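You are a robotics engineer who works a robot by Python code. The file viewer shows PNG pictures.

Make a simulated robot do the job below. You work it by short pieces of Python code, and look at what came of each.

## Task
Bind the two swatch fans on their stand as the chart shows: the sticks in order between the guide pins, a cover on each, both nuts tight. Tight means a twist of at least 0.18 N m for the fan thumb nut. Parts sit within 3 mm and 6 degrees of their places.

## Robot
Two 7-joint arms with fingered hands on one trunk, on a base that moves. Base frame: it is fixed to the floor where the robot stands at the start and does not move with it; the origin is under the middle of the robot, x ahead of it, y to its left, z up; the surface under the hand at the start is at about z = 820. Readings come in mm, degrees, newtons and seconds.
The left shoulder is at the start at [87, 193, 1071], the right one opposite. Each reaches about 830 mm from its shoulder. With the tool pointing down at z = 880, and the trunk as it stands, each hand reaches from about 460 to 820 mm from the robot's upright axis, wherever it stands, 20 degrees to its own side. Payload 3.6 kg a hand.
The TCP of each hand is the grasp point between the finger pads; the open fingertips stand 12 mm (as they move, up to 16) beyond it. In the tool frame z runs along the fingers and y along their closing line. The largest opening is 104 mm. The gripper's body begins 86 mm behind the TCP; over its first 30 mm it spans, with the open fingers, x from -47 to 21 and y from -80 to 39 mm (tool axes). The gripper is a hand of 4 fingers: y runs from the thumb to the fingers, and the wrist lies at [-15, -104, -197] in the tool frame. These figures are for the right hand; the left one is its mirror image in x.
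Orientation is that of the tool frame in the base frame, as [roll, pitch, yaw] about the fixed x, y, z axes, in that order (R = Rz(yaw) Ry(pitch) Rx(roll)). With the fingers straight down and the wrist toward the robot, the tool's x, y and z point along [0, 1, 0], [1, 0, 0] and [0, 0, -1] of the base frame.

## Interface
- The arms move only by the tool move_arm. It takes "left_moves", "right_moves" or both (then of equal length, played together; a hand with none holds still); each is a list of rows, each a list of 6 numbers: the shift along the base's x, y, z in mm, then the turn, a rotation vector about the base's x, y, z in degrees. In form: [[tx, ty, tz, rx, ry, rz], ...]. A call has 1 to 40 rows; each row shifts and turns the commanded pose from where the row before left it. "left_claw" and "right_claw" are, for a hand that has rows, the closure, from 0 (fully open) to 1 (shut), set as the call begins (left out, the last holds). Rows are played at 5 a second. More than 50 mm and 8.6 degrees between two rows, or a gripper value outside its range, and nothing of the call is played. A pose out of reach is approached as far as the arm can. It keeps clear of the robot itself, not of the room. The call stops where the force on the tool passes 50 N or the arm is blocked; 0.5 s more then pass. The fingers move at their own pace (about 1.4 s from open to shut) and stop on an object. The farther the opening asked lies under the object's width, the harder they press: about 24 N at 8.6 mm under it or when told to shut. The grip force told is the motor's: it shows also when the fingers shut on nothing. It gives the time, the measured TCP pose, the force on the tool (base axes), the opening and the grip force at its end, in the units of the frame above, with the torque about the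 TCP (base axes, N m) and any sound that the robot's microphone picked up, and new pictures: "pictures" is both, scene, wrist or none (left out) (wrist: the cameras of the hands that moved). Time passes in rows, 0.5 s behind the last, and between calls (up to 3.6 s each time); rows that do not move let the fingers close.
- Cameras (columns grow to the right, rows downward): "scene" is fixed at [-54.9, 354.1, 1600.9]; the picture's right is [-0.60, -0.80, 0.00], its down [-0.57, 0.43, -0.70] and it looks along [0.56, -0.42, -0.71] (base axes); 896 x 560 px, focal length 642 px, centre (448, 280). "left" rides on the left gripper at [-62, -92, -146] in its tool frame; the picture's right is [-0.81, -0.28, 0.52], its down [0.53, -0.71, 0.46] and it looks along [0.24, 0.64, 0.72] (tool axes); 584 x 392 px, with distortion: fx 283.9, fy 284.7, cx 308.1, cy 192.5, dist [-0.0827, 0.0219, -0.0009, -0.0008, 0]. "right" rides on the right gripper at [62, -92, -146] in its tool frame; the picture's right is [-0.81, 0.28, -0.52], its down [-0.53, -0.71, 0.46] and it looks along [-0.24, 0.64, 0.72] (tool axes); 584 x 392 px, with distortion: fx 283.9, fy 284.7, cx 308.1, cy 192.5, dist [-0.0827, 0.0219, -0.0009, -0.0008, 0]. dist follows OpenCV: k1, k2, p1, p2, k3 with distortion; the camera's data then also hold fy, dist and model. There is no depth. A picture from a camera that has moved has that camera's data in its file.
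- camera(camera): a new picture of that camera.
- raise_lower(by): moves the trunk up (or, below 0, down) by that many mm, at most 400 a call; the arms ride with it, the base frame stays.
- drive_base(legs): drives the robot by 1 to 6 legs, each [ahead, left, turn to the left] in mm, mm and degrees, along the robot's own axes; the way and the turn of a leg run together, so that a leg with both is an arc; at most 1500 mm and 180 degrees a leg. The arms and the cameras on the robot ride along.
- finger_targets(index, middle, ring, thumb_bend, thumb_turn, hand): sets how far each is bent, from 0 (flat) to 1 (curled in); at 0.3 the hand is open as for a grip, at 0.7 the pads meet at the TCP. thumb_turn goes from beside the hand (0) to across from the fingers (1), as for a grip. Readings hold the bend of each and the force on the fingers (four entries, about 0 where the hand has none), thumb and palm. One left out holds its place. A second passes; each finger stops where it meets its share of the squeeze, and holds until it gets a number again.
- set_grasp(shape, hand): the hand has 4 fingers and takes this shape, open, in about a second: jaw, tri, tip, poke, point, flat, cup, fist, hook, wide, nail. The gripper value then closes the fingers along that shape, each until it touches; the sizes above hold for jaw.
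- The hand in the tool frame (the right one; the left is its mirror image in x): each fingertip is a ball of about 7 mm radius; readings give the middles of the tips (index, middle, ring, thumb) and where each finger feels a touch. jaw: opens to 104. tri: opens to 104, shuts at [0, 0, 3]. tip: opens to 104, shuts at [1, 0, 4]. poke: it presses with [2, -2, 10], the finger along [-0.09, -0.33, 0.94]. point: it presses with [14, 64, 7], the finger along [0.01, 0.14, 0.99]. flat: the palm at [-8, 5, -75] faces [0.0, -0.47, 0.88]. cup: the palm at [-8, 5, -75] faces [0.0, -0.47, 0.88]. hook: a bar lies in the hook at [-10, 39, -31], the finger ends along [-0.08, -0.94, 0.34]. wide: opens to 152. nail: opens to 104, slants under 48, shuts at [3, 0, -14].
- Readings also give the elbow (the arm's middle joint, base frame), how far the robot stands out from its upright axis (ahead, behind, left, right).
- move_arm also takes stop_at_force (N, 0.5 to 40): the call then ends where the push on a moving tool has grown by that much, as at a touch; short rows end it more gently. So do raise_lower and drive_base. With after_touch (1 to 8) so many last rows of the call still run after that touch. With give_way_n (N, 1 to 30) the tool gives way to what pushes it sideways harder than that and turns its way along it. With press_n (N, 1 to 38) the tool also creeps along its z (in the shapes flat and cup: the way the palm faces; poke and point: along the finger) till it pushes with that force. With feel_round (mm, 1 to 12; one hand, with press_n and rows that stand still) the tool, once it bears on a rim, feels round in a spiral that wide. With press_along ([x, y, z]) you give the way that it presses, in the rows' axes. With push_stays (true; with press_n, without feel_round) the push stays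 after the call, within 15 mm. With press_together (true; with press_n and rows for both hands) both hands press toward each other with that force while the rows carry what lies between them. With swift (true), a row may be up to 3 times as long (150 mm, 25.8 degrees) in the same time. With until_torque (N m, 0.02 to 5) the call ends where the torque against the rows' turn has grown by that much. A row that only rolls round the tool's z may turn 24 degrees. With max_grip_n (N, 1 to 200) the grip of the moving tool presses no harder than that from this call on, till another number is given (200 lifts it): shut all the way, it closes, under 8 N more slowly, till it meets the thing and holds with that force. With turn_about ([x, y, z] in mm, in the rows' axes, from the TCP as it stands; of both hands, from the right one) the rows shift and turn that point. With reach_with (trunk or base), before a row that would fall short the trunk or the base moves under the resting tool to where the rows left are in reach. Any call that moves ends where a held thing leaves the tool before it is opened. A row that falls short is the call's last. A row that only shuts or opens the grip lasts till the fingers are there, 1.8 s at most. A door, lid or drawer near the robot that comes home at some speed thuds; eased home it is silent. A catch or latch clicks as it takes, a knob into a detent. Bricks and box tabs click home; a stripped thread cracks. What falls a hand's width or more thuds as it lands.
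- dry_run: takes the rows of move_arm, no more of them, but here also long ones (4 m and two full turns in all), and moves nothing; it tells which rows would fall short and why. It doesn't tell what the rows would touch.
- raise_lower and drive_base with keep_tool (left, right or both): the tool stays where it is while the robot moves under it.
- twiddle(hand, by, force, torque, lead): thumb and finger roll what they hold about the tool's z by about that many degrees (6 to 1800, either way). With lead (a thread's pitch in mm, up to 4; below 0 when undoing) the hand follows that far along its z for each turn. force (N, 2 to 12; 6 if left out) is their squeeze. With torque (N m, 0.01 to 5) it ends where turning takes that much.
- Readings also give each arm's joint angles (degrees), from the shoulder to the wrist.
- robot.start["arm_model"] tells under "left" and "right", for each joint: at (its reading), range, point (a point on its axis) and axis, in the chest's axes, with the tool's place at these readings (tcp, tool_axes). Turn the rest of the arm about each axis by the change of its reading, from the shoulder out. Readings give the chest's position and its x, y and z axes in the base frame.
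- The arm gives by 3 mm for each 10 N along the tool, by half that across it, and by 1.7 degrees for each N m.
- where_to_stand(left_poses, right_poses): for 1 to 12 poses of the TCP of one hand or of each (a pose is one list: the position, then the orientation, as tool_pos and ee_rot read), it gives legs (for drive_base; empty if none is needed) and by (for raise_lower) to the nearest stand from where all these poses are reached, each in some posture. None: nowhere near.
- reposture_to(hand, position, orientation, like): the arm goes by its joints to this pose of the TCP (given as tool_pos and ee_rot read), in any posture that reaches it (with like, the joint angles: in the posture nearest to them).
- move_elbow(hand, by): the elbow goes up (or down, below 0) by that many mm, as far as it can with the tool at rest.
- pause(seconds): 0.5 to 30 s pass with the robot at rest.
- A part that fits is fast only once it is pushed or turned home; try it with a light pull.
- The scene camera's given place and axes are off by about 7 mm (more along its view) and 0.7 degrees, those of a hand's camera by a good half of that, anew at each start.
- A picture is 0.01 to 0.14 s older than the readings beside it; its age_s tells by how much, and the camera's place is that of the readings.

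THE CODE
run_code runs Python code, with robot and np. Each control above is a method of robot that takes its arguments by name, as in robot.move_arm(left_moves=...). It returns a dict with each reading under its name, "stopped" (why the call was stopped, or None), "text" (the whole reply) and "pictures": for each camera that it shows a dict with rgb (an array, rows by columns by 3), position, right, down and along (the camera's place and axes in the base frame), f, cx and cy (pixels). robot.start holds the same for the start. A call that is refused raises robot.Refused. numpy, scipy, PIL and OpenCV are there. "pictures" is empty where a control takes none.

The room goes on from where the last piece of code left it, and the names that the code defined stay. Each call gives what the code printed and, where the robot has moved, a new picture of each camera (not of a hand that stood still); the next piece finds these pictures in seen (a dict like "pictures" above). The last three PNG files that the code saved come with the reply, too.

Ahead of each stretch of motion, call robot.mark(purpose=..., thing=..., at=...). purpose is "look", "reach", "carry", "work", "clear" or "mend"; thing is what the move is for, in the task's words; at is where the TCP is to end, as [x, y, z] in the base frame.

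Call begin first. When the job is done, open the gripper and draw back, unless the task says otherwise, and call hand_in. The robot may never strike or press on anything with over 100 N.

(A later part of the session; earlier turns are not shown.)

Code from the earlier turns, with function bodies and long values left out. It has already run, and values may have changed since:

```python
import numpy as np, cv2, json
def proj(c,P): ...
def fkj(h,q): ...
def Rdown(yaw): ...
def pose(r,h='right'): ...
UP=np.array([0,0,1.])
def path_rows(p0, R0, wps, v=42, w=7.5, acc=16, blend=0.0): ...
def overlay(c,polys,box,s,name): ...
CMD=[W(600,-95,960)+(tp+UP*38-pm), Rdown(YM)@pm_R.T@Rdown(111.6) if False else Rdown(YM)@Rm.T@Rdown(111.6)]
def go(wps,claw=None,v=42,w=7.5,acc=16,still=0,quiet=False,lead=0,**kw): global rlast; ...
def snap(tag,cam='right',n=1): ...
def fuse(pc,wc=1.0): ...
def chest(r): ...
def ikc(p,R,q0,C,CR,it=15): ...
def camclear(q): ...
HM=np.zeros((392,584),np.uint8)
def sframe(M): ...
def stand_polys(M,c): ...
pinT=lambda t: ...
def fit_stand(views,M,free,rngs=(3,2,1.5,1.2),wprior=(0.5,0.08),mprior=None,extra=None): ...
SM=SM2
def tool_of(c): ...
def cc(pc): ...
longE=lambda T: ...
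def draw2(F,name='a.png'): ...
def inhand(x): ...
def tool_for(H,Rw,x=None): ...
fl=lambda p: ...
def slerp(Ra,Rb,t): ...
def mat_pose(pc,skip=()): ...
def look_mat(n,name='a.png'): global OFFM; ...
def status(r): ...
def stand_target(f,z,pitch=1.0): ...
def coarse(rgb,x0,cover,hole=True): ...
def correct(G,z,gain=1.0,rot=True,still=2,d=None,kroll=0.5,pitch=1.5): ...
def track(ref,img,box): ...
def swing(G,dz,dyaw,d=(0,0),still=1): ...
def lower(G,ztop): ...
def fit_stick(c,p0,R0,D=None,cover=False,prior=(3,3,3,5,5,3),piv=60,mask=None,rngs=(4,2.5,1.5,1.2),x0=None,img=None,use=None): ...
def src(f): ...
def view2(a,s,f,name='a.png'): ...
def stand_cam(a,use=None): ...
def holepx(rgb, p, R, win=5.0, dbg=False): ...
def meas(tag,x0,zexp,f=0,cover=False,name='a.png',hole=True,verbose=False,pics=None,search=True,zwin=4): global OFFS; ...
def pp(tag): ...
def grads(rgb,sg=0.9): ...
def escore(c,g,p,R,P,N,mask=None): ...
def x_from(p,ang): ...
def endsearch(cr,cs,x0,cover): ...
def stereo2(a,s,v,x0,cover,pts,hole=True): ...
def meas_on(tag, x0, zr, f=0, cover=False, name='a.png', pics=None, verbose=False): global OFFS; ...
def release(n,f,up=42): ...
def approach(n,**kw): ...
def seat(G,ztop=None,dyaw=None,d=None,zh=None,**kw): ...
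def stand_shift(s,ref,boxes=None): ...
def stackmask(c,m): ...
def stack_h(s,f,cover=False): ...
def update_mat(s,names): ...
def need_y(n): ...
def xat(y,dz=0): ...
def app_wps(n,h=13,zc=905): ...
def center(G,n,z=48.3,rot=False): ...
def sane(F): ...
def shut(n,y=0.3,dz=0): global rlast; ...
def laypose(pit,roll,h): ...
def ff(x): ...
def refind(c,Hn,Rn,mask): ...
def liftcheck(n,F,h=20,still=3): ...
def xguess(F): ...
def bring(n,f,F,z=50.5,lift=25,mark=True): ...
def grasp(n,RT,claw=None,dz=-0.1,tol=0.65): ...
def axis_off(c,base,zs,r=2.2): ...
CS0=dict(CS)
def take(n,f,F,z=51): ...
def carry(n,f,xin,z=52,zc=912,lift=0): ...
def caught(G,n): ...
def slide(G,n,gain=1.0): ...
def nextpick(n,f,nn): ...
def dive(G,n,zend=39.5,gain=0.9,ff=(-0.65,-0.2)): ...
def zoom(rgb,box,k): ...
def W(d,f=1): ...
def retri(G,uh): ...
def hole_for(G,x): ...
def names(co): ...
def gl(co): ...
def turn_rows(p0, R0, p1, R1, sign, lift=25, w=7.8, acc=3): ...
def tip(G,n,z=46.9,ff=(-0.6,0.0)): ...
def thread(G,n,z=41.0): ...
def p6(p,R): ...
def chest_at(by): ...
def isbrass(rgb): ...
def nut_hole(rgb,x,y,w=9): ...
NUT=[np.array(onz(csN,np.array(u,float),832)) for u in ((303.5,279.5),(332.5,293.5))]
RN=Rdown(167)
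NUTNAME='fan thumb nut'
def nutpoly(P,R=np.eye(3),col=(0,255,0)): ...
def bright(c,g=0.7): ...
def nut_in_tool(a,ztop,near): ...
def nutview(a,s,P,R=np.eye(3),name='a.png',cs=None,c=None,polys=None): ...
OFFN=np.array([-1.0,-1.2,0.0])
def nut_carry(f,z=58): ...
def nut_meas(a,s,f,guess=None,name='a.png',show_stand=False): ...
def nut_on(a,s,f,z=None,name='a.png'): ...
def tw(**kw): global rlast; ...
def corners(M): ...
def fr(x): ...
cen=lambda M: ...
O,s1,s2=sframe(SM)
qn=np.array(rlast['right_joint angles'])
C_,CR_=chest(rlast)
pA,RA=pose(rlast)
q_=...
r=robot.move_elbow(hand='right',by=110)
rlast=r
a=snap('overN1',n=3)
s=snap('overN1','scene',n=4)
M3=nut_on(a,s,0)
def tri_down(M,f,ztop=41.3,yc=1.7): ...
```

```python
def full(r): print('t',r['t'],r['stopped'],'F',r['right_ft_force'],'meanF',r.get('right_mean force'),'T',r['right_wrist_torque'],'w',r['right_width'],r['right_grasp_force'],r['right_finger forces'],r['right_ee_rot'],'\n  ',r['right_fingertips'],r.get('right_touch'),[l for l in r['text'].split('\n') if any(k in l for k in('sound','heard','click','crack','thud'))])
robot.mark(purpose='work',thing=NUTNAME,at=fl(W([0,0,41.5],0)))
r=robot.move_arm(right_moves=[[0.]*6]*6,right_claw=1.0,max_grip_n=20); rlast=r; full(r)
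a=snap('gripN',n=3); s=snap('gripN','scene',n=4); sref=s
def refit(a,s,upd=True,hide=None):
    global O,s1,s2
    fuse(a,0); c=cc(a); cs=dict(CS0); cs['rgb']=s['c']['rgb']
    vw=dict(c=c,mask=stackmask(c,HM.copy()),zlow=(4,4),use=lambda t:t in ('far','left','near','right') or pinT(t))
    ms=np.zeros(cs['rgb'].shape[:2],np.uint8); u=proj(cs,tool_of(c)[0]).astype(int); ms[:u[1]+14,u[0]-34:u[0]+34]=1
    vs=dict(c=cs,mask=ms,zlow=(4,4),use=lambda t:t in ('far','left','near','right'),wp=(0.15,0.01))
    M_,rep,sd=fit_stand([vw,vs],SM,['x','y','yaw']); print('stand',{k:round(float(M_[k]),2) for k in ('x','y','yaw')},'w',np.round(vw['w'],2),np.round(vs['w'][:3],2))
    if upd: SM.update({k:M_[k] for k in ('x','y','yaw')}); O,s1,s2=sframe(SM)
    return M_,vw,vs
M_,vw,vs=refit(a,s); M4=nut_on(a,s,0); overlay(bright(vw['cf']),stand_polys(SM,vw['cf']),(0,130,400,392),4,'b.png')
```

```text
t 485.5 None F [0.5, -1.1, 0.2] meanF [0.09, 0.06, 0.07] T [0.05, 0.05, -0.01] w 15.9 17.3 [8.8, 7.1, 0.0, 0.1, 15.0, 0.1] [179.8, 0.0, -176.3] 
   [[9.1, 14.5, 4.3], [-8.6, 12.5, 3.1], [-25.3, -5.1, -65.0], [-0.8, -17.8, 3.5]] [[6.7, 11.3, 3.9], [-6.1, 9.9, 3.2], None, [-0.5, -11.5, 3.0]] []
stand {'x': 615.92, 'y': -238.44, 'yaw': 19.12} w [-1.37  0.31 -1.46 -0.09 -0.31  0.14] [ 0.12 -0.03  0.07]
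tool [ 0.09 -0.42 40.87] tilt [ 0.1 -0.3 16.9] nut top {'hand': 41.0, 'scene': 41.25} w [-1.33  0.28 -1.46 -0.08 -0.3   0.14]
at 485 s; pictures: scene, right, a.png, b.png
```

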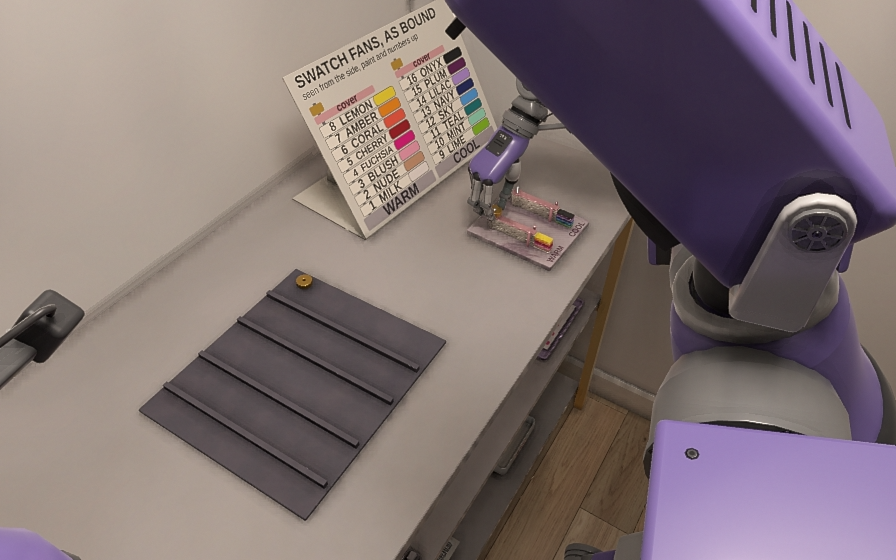

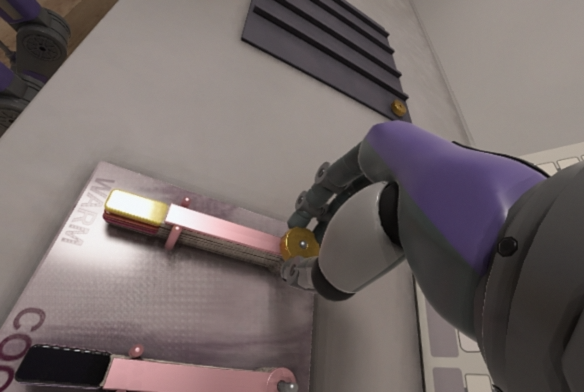

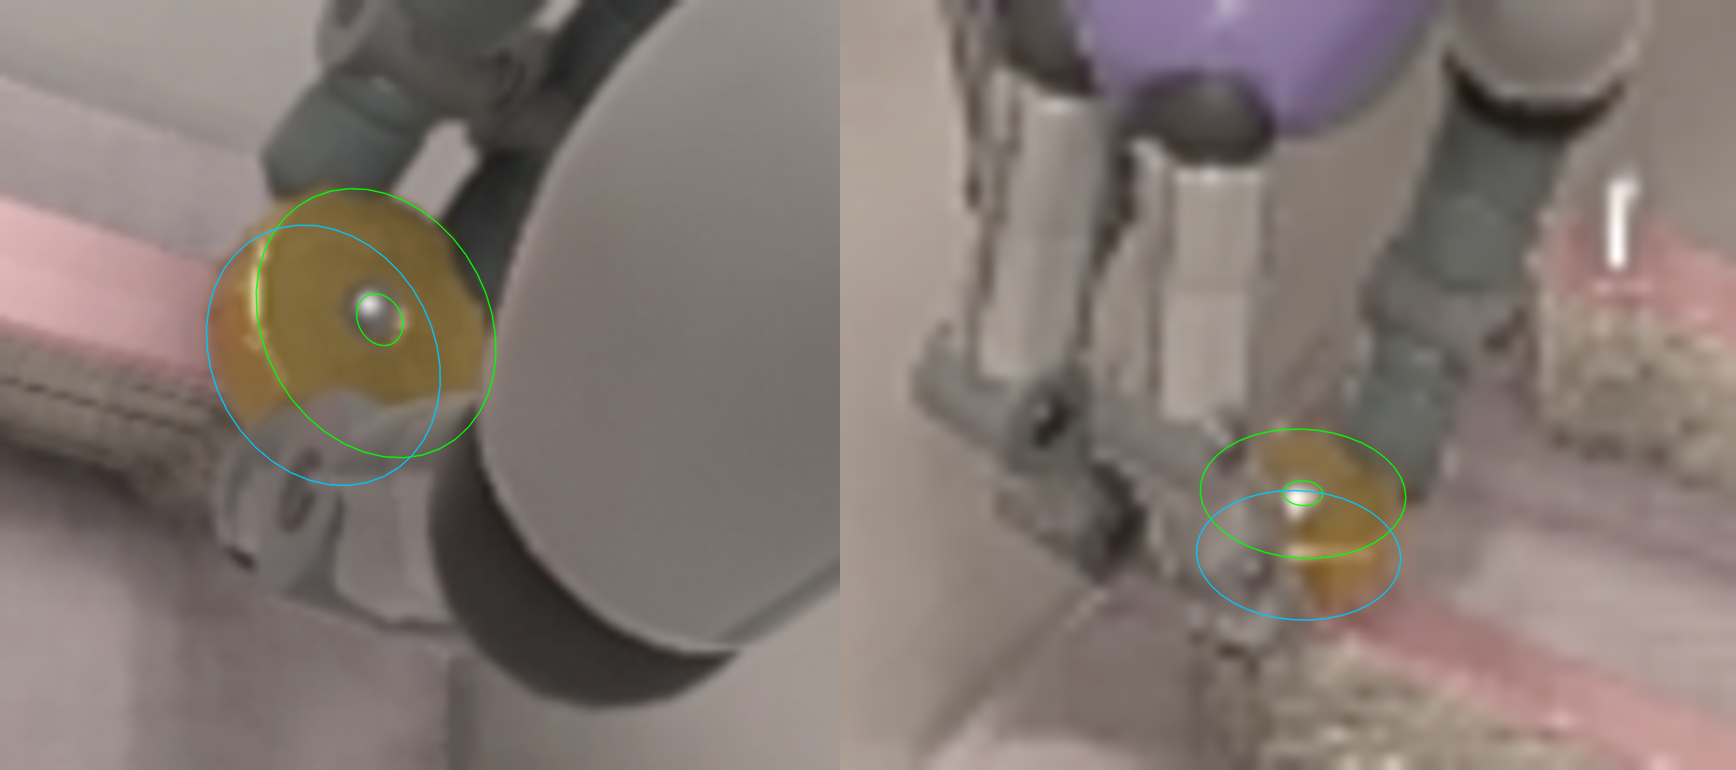

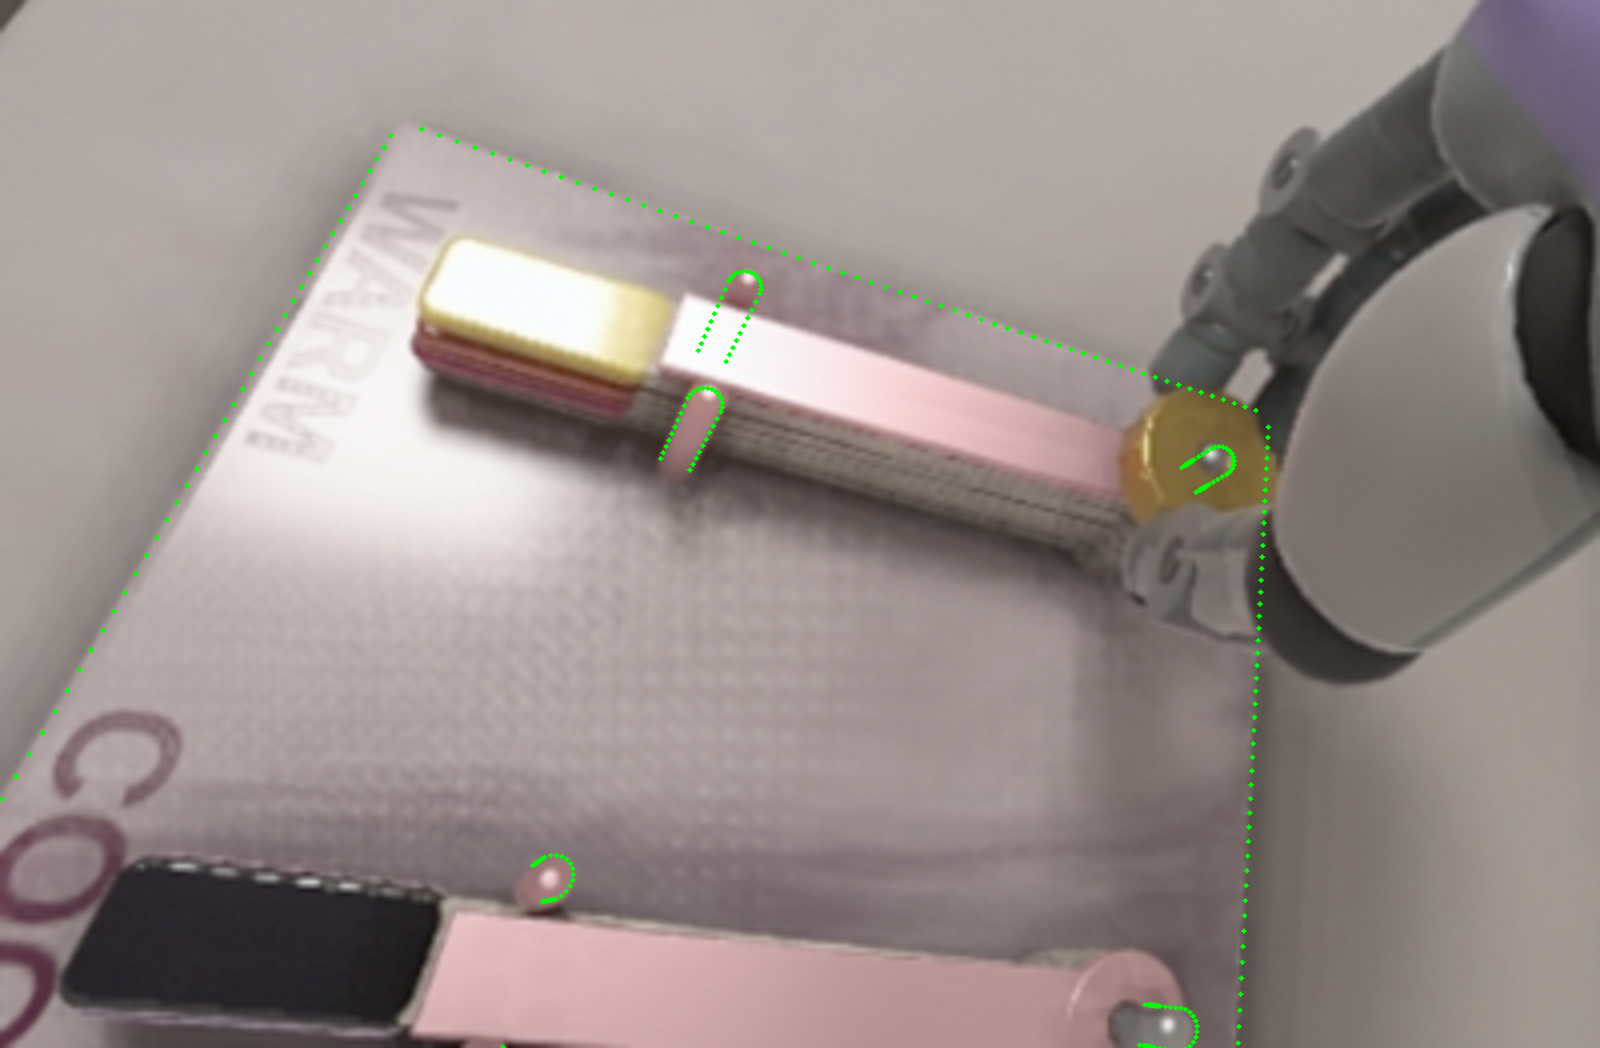

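```python
def wturn(deg,step=2.0,tq=0.24,**kw):
    global rlast
    ax=CMD[1]@np.array([0.3,0.8,0.]); n=int(round(deg/step)); y0=rlast['right_ee_rot'][2]
    r=robot.move_arm(right_moves=[[0,0,-0.8*step/360,0,0,-step]]*n,until_torque=tq,turn_about=[float(v) for v in ax],**kw); rlast=r; CMD[0],CMD[1]=pose(r); full(r)
    print('   turned',round((r['right_ee_rot'][2]-y0+180)%360-180,1),[l for l in r['text'].split('\n') if 'torque' in l and not l.startswith('left')]); return r
r=wturn(14)
a=snap('turnN',n=2); s=snap('turnN','scene',n=4); print(stand_shift(s,sref)); M_,vw,vs=refit(a,s,upd=False); M4=nut_on(a,s,0)
```

```text
t 487.3 None F [-1.0, 0.5, 0.0] meanF None T [0.04, 0.01, 0.04] w 14.9 20.5 [11.4, 7.3, 0.0, 0.1, 18.5, 0.1] [179.7, 0.1, 170.4] 
   [[9.1, 14.5, 4.3], [-9.0, 12.6, 2.7], [-25.4, -3.6, -65.2], [-2.1, -16.3, 2.6]] [[8.2, 11.6, 4.2], [-4.9, 10.4, 2.6], None, [-0.9, -12.4, 2.9]] []
   turned -13.3 ['right_wrist_torque: [0.04, 0.01, 0.04]']
[('Lcorner', [-0.0, -0.31]), ('Ncorner', [-0.0, -0.01]), ('Rcorner', [-0.02, 0.21]), ('coolpins', [0.0, -0.0]), ('chart', [0.0, 0.01])]
stand {'x': 615.52, 'y': -238.47, 'yaw': 19.11} w [-0.38  0.39 -0.86 -0.07 -0.08  0.12] [ 0.03 -0.03  0.  ]
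tool [ 0.23 -0.39 40.9 ] tilt [ 0.1 -0.2  3.5] nut top {'hand': 41.0, 'scene': 41.25} w [-0.04  0.47 -0.89 -0.1  -0.1   0.14]
at 487 s; pictures: scene, right, a.png
```

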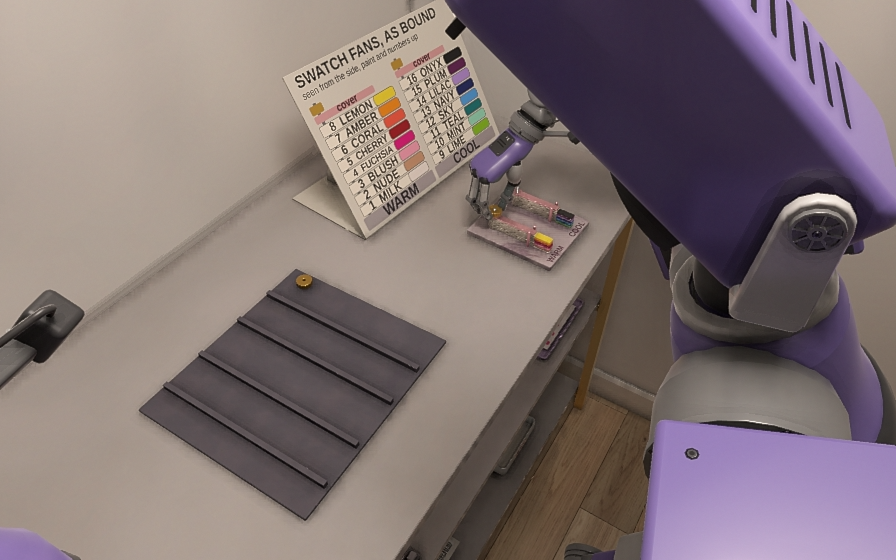

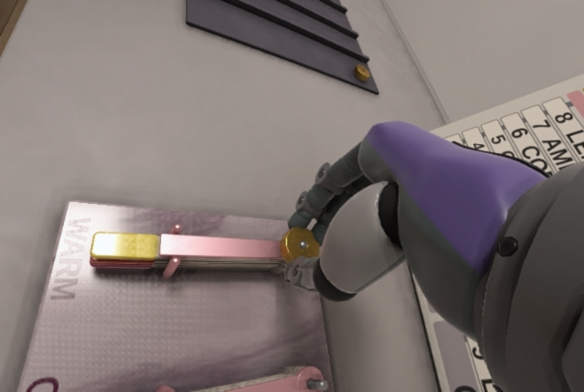

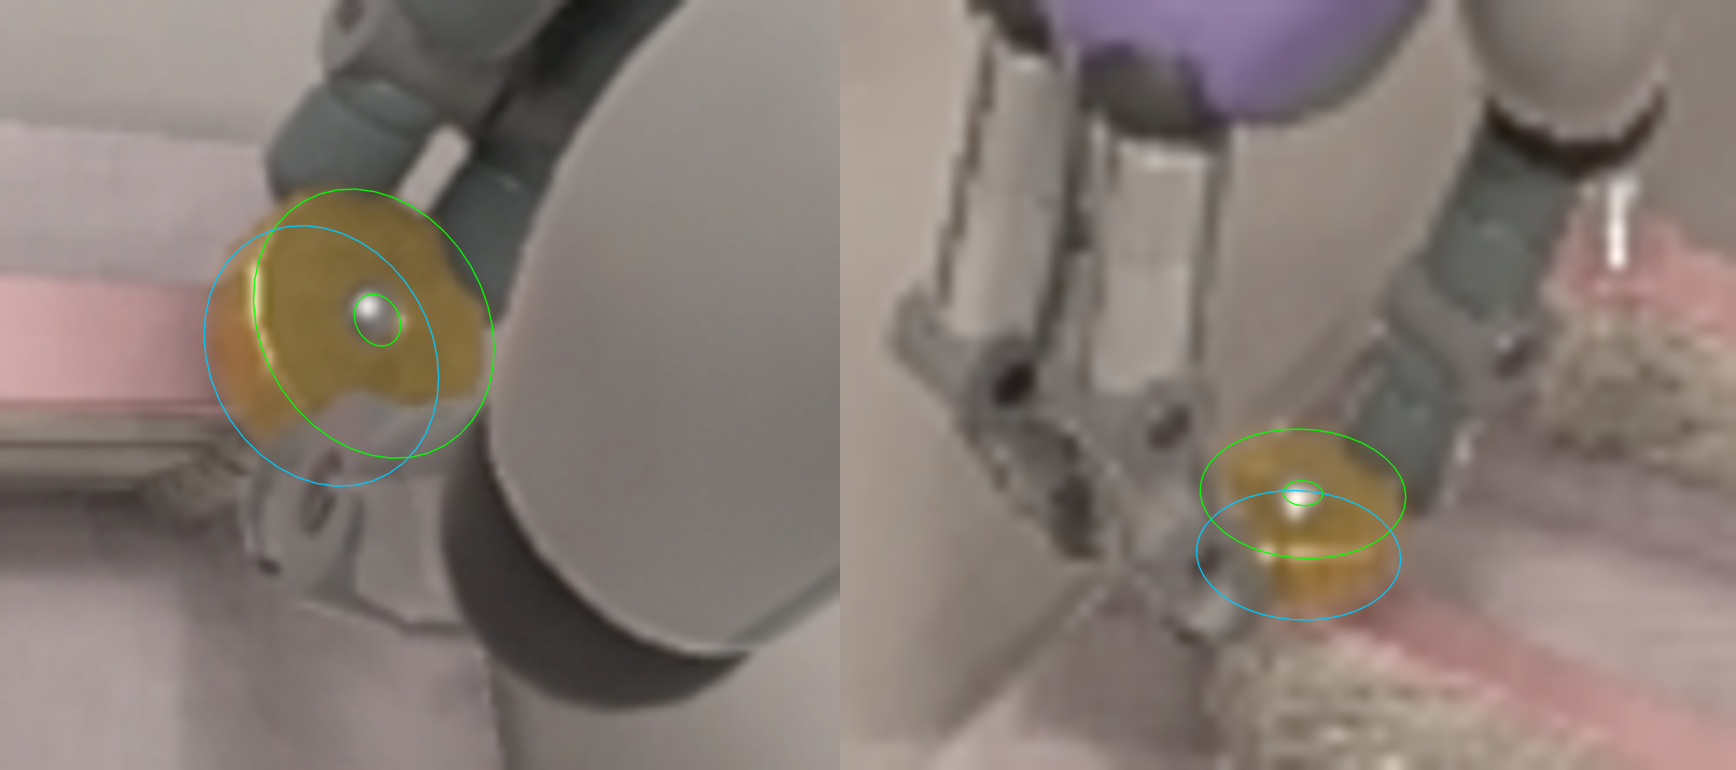

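```python
r=wturn(20,tq=0.2)
a=snap('turnN',n=2); s=snap('turnN','scene',n=4); print(stand_shift(s,sref)); M_,vw,vs=refit(a,s,upd=False); M4=nut_on(a,s,0); print(rlast['right_joint angles'],rlast['right_elbow'])
```

```text
t 489.6 None F [3.2, -2.3, -0.2] meanF None T [0.0, -0.01, 0.14] w 13.9 20.0 [12.7, 6.2, 0.1, 0.1, 20.7, 0.0] [179.8, 0.0, 150.4] 
   [[9.1, 14.5, 4.3], [-9.0, 12.6, 2.7], [-25.4, -3.6, -65.2], [-1.3, -16.9, 3.4]] [[8.3, 11.4, 3.5], [-6.5, 8.5, 3.3], None, [0.3, -12.9, 2.5]] []
   turned -20.0 ['right_wrist_torque: [0.0, -0.01, 0.14]']
[('Lcorner', [0.0, -0.02]), ('Ncorner', [0.0, -0.03]), ('Rcorner', [0.0, -0.0]), ('coolpins', [0.0, -0.05]), ('chart', [0.0, 0.03])]
stand {'x': 615.1, 'y': -238.02, 'yaw': 19.2} w [ 0.1  -0.16  0.11  0.01  0.23  0.09] [-0.01  0.01 -0.09]
tool [ 1.21 -2.07 41.44] tilt [  0.1   0.1 -16.5] nut top {'hand': 41.5, 'scene': 41.0} w [ 0.79 -0.3  -0.11 -0.06  0.2   0.1 ]
[-17.7, 67.9, 35.4, 92.9, 98.6, -52.9, -44.7] [311.6, -438.9, 1114.1]
at 490 s; pictures: scene, right, a.png
```

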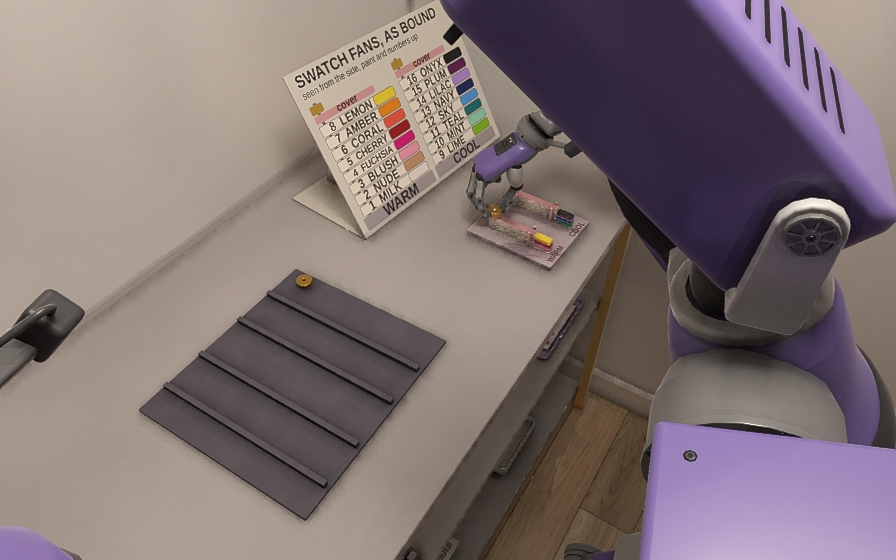

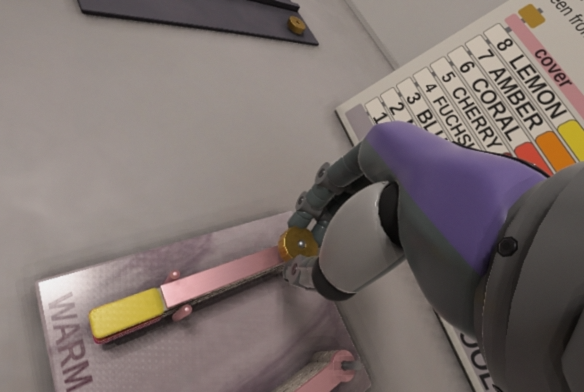

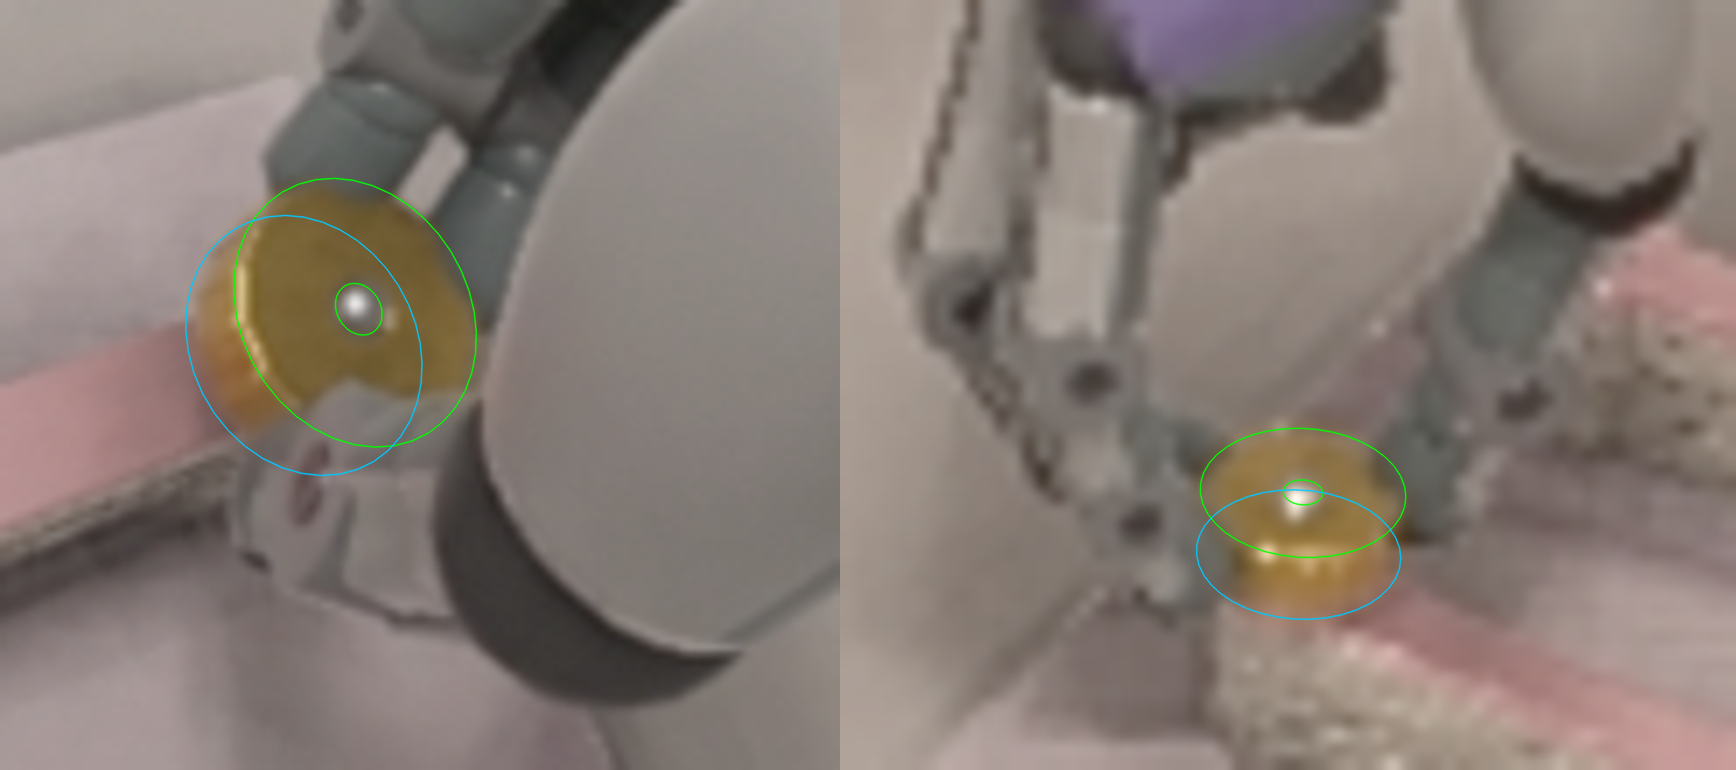

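```python
def wturn(deg,step=2.0,tq=0.24,axis=(0.3,0.8),still=0,**kw):
    global rlast
    ax=CMD[1]@np.array([axis[0],axis[1],0.]); n=int(round(deg/step)); y0=rlast['right_ee_rot'][2]
    r=robot.move_arm(right_moves=[[0,0,0,0,0,-step]]*n+[[0.]*6]*still,until_torque=tq,turn_about=[float(v) for v in ax],**kw); rlast=r; CMD[0],CMD[1]=pose(r); full(r)
    print('   turned',round((r['right_ee_rot'][2]-y0+180)%360-180,1),r['right_joint angles']); return r
r=wturn(20,tq=0.13,axis=(1.5,0.8),press_n=6)
a=snap('turnN',n=2); s=snap('turnN','scene',n=4); print(stand_shift(s,sref)); M_,vw,vs=refit(a,s,upd=False); M4=nut_on(a,s,0)
```

```text
t 491.9 None F [1.6, -5.3, 4.3] meanF None T [0.02, -0.02, 0.21] w 14.2 19.9 [14.2, 5.4, 0.0, 0.0, 23.3, 0.0] [179.9, 0.3, 130.7] 
   [[8.9, 14.2, 4.3], [-9.4, 11.2, 2.9], [-25.4, -3.6, -65.2], [0.5, -16.9, 3.4]] [[8.3, 9.3, 4.5], [-6.2, 7.7, 3.2], None, [2.0, -12.2, 2.5]] []
   turned -19.7 [-23.3, 64.6, 39.3, 102.3, 78.4, -46.2, -12.5]
[('Lcorner', [0.0, 0.12]), ('Ncorner', [0.0, -0.03]), ('Rcorner', [0.0, 0.1]), ('coolpins', [-0.0, -0.0]), ('chart', [0.0, 0.03])]
stand {'x': 615.91, 'y': -238.29, 'yaw': 19.08} w [-1.65 -0.31 -1.35  0.01 -0.04  0.11] [0.15 0.03 0.01]
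tool [ 0.04 -2.08 40.42] tilt [ -0.1  -0.4 -36.2] nut top {'hand': 40.25, 'scene': 41.0} w [-1.7  -0.41 -1.21 -0.02 -0.06  0.11]
at 492 s; pictures: scene, right, a.png
```

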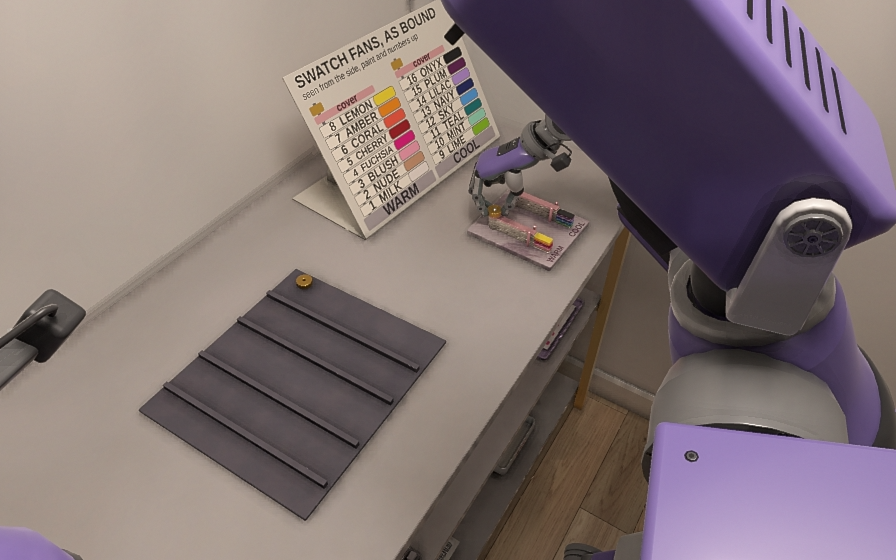

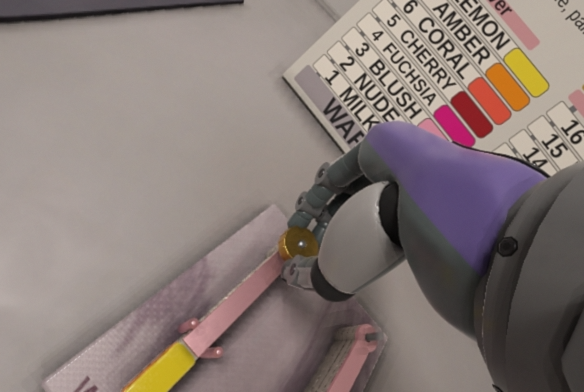

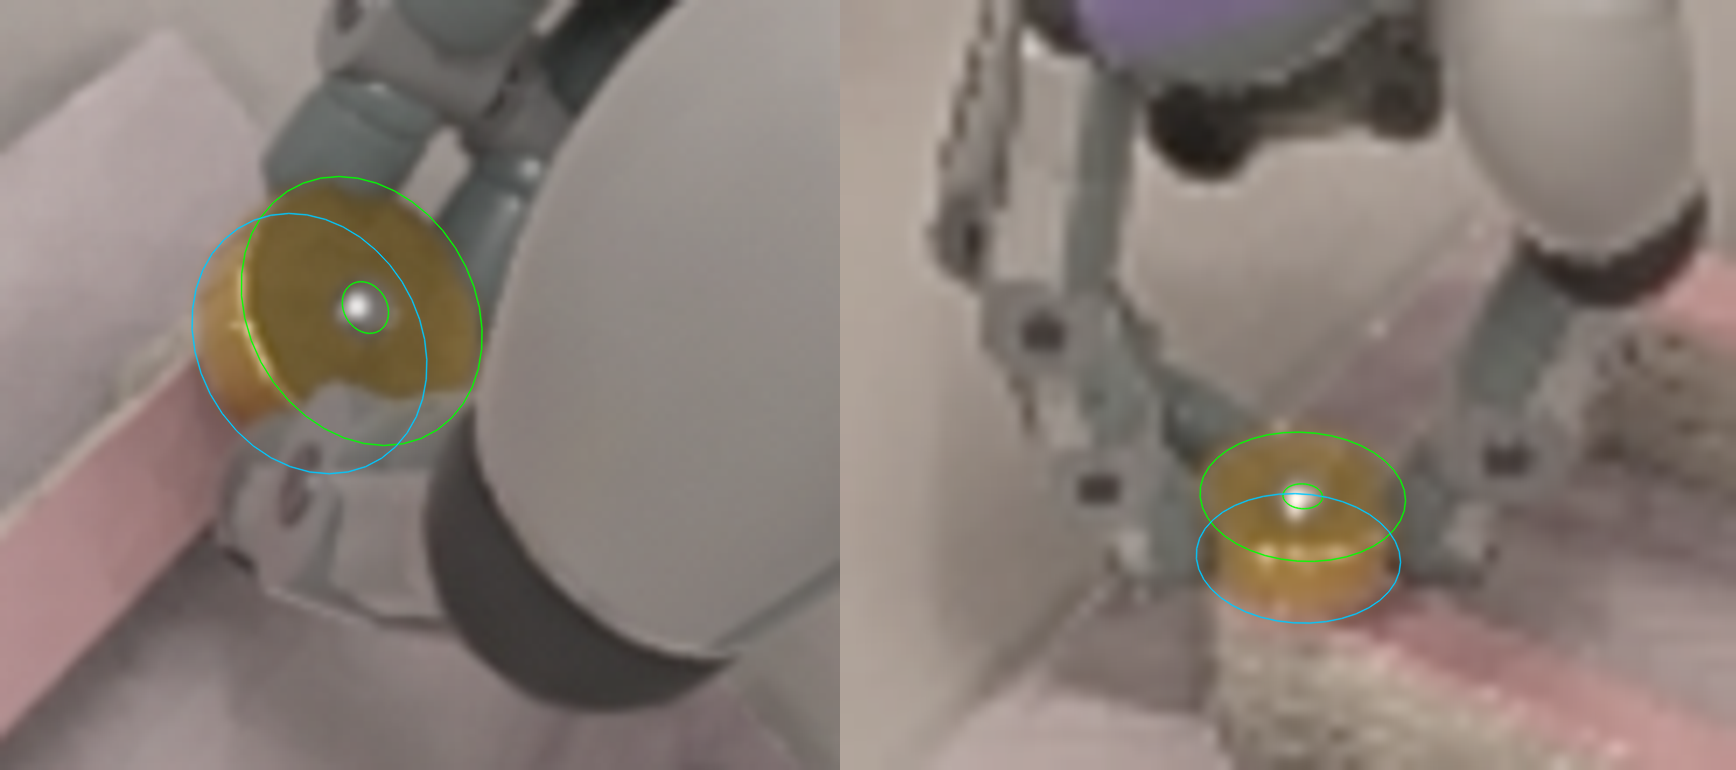

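```python
r=wturn(14,step=1.75,tq=0.08,axis=(1.5,0.8),press_n=6)
a=snap('turnN',n=2); s=snap('turnN','scene',n=4); print(stand_shift(s,sref)); M4=nut_on(a,s,0)
```

```text
t 493.8 stopped in row 5 (right hand): the torque grew by the amount asked; the commanded pose is now the measured one F [0.7, -3.7, 1.0] meanF None T [-0.04, -0.01, 0.21] w 13.8 20.0 [15.7, 4.0, 0.0, 0.0, 23.8, 0.1] [179.9, 0.2, 122.9] 
   [[8.9, 14.2, 4.3], [-9.7, 12.2, 4.4], [-25.4, -3.6, -65.2], [0.5, -16.9, 3.4]] [[8.0, 10.4, 3.6], [-5.3, 8.2, 3.9], None, [1.1, -14.3, 3.9]] []
   turned -7.8 [-23.3, 63.1, 39.5, 105.7, 68.7, -46.8, 1.1]
[('Lcorner', [0.0, -0.0]), ('Ncorner', [-0.0, -0.06]), ('Rcorner', [0.0, 0.15]), ('coolpins', [0.0, -0.14]), ('chart', [-0.0, 0.01])]
tool [ 0.25 -2.71 41.73] tilt [ -0.2  -0.3 -44. ] nut top {'hand': 42.0, 'scene': 41.0} w [-0.88 -0.95 -0.23 -0.09  0.05  0.1 ]
at 494 s; pictures: scene, right, a.png
```

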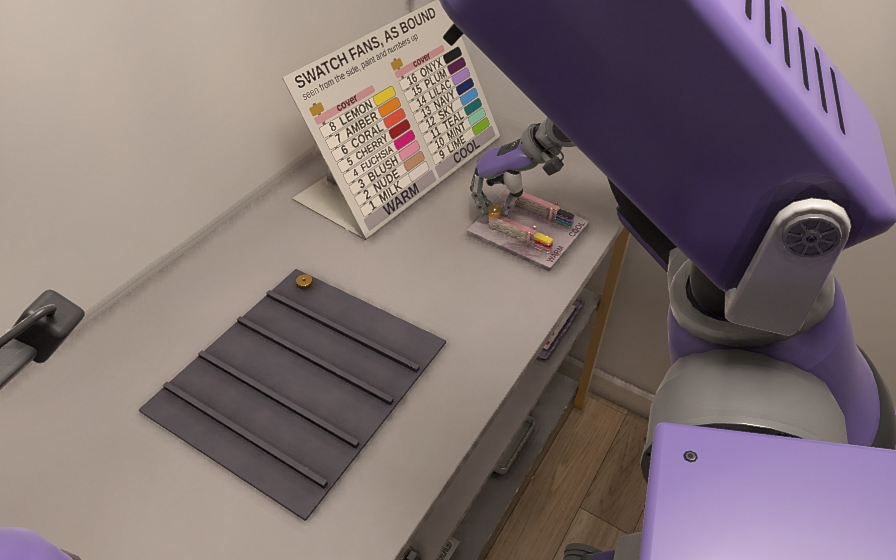

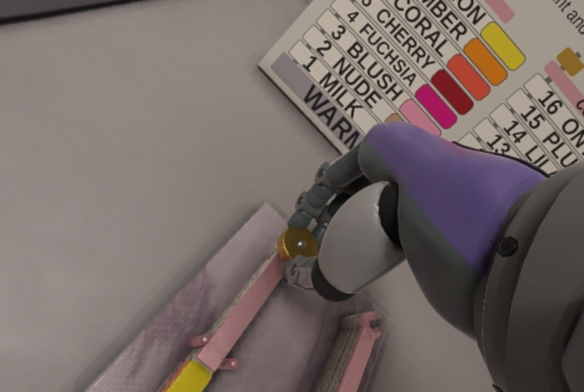

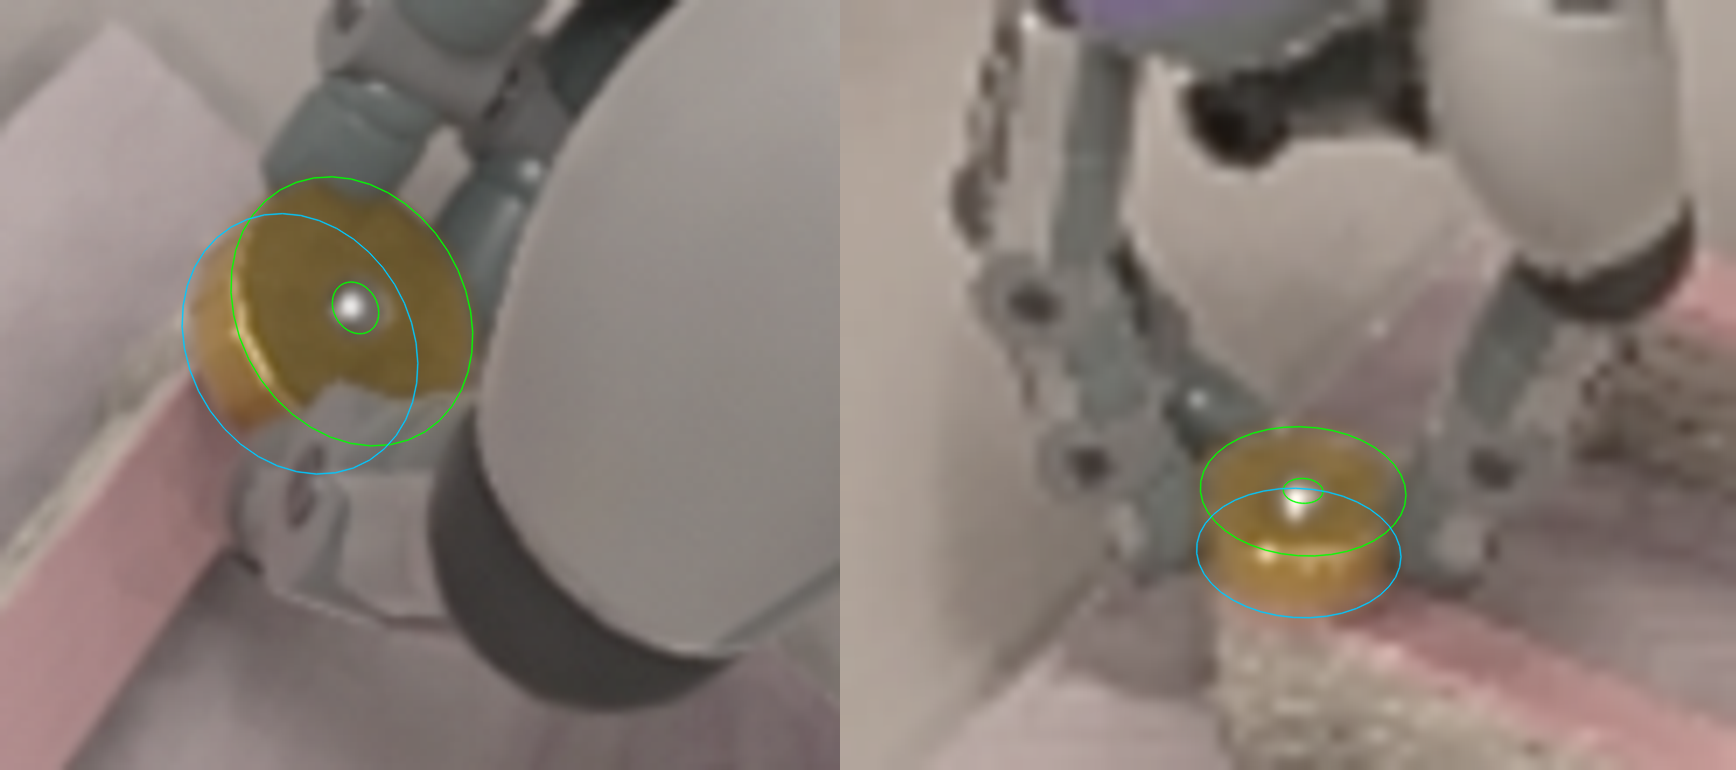

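```python
r=wturn(8,step=1.6,tq=0.13,axis=(2.3,0.8),press_n=5)
Ts=[r['right_wrist_torque'][2]]
for i_ in range(2):
    r=robot.pause(seconds=0.5); rlast=r; Ts.append(r['right_wrist_torque'][2])
print(Ts); full(r)
a=snap('turnN',n=2); s=snap('turnN','scene',n=4); print(stand_shift(s,sref)); M4=nut_on(a,s,0)
```

```text
t 495.1 None F [0.6, -6.2, 4.9] meanF None T [-0.05, 0.0, 0.28] w 13.5 20.3 [17.4, 3.9, 0.1, 0.0, 25.3, 0.0] [180.0, 0.6, 115.3] 
   [[9.6, 15.1, 4.1], [-9.3, 9.6, 2.9], [-25.4, -3.6, -65.2], [-2.0, -15.6, 2.1]] [[7.9, 11.3, 3.6], [-3.9, 8.1, 3.8], None, [1.0, -15.5, 6.0]] []
   turned -7.6 [-21.8, 61.8, 38.2, 108.5, 59.1, -49.2, 14.1]
[0.28, 0.33, 0.28]
t 496.2 None F [0.0, -7.2, 4.2] meanF [0.72, -6.68, 4.55] T [-0.06, -0.01, 0.28] w 13.2 20.0 [16.8, 3.2, 0.1, 0.0, 24.6, 0.0] [179.8, 0.6, 115.2] 
   [[9.9, 13.4, 3.8], [-9.3, 9.6, 2.9], [-25.4, -3.6, -65.2], [-2.0, -15.6, 2.1]] [[8.1, 11.0, 4.2], [-5.5, 8.0, 2.6], None, [0.5, -14.2, 4.9]] []
[('Lcorner', [-0.02, 0.09]), ('Ncorner', [-0.0, -0.02]), ('Rcorner', [0.0, -0.04]), ('coolpins', [0.03, -0.08]), ('chart', [0.01, -0.01])]
tool [-0.13 -4.14 40.56] tilt [ -0.3  -0.6 -51.8] nut top {'hand': 42.0, 'scene': 41.0} w [-0.49 -0.81 -0.8  -0.07  0.05  0.01]
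at 496 s; pictures: scene, right, a.png
```

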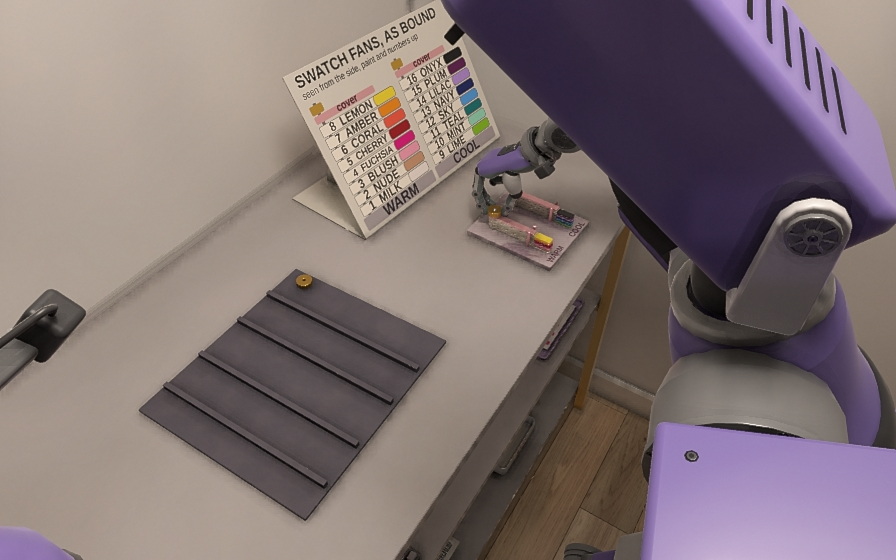

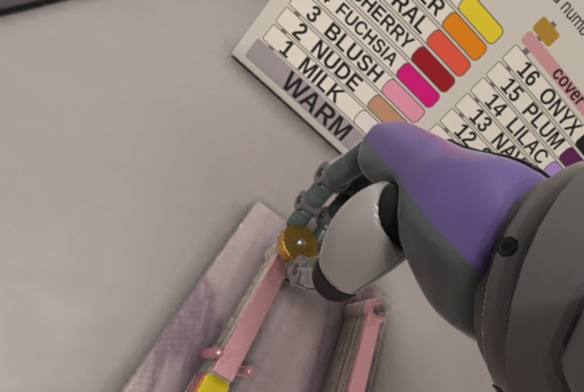

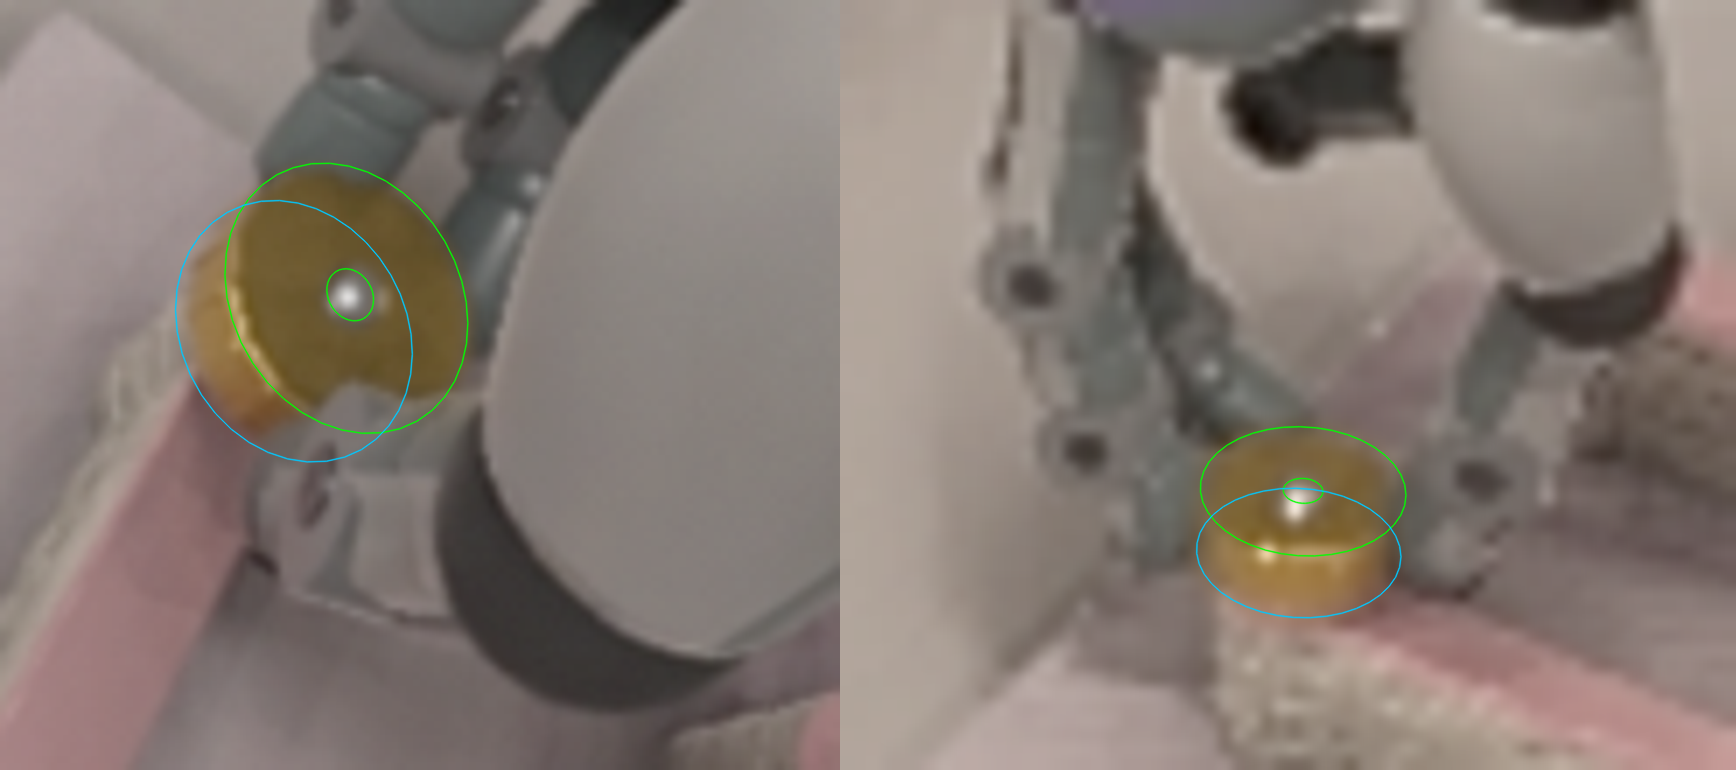

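```python
robot.mark(purpose='clear',thing=NUTNAME,at=fl(CMD[0]+UP*28))
RZ=Rdown(rlast['right_ee_rot'][2]); CMD[0],CMD[1]=pose(rlast)
rowsR=[[0,0,0.5,0,0,0],[0,0,0.8,0,0,0],[0,0,1.2,0,0,0],[0,0,3.5,0,0,0],[0,0,8,0,0,0],[0,0,9,0,0,0],[0,0,5,0,0,0]]
r=robot.move_arm(right_moves=rowsR,right_claw=0.62); rlast=r; CMD[0],CMD[1]=pose(r); full(r)
a=snap('doneW',n=2); s=snap('doneW','scene',n=4); print(stand_shift(s,sref)); M_,vw,vs=refit(a,s); M4=nut_on(a,s,0)
pN=NUT[0]+UP*(1.0+16)-RN@np.array([0.3,0.3,0])-OFFN*0; p0,R0_=CMD
mid=p0+(pN-p0)*0.5; mid[2]=905
wN=[(mid,slerp(R0_,RN,0.6)),(pN+(p0-pN)*[0.08,0.08,0]+UP*20,RN),(pN,RN)]
print(robot.dry_run(right_moves=path_rows(p0,R0_,wN)+[[0,0,-16,0,0,0]])['text'])
```

```text
t 499.0 None F [0.3, -0.2, 0.7] meanF None T [0.0, 0.01, 0.02] w 39.3 0.1 [0.0, 0.0, 0.0, 0.0, 0.1, 0.0] [-179.9, 0.2, 114.9] 
   [[8.5, 26.3, 5.0], [-7.3, 26.9, 3.4], [-24.9, -6.9, -55.0], [0.6, -27.3, 3.0]] None []
[('Lcorner', [0.01, 0.12]), ('Ncorner', [-0.0, 0.02]), ('Rcorner', [0.0, 0.14]), ('coolpins', [0.11, -0.18]), ('chart', [0.0, 0.0])]
stand {'x': 614.91, 'y': -237.7, 'yaw': 19.16} w [ 0.54 -0.25 -2.77  0.1   0.16  0.1 ] [-0.05  0.02 -0.16]
tool [-0.02 -2.29 66.99] tilt [ -0.3  -0.  -52. ] nut top {'hand': 41.75, 'scene': 42.0} w [-1.31 -0.28 -0.15 -0.03  0.1   0.06]
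every row is in reach
right fingertips at the last pose, as now bent (base frame): [[685.0, 130.0, 833.0], [702.0, 127.0, 833.0], [711.0, 90.0, 892.0], [682.0, 75.0, 833.0]]
at 499 s; pictures: scene, right, a.png
```

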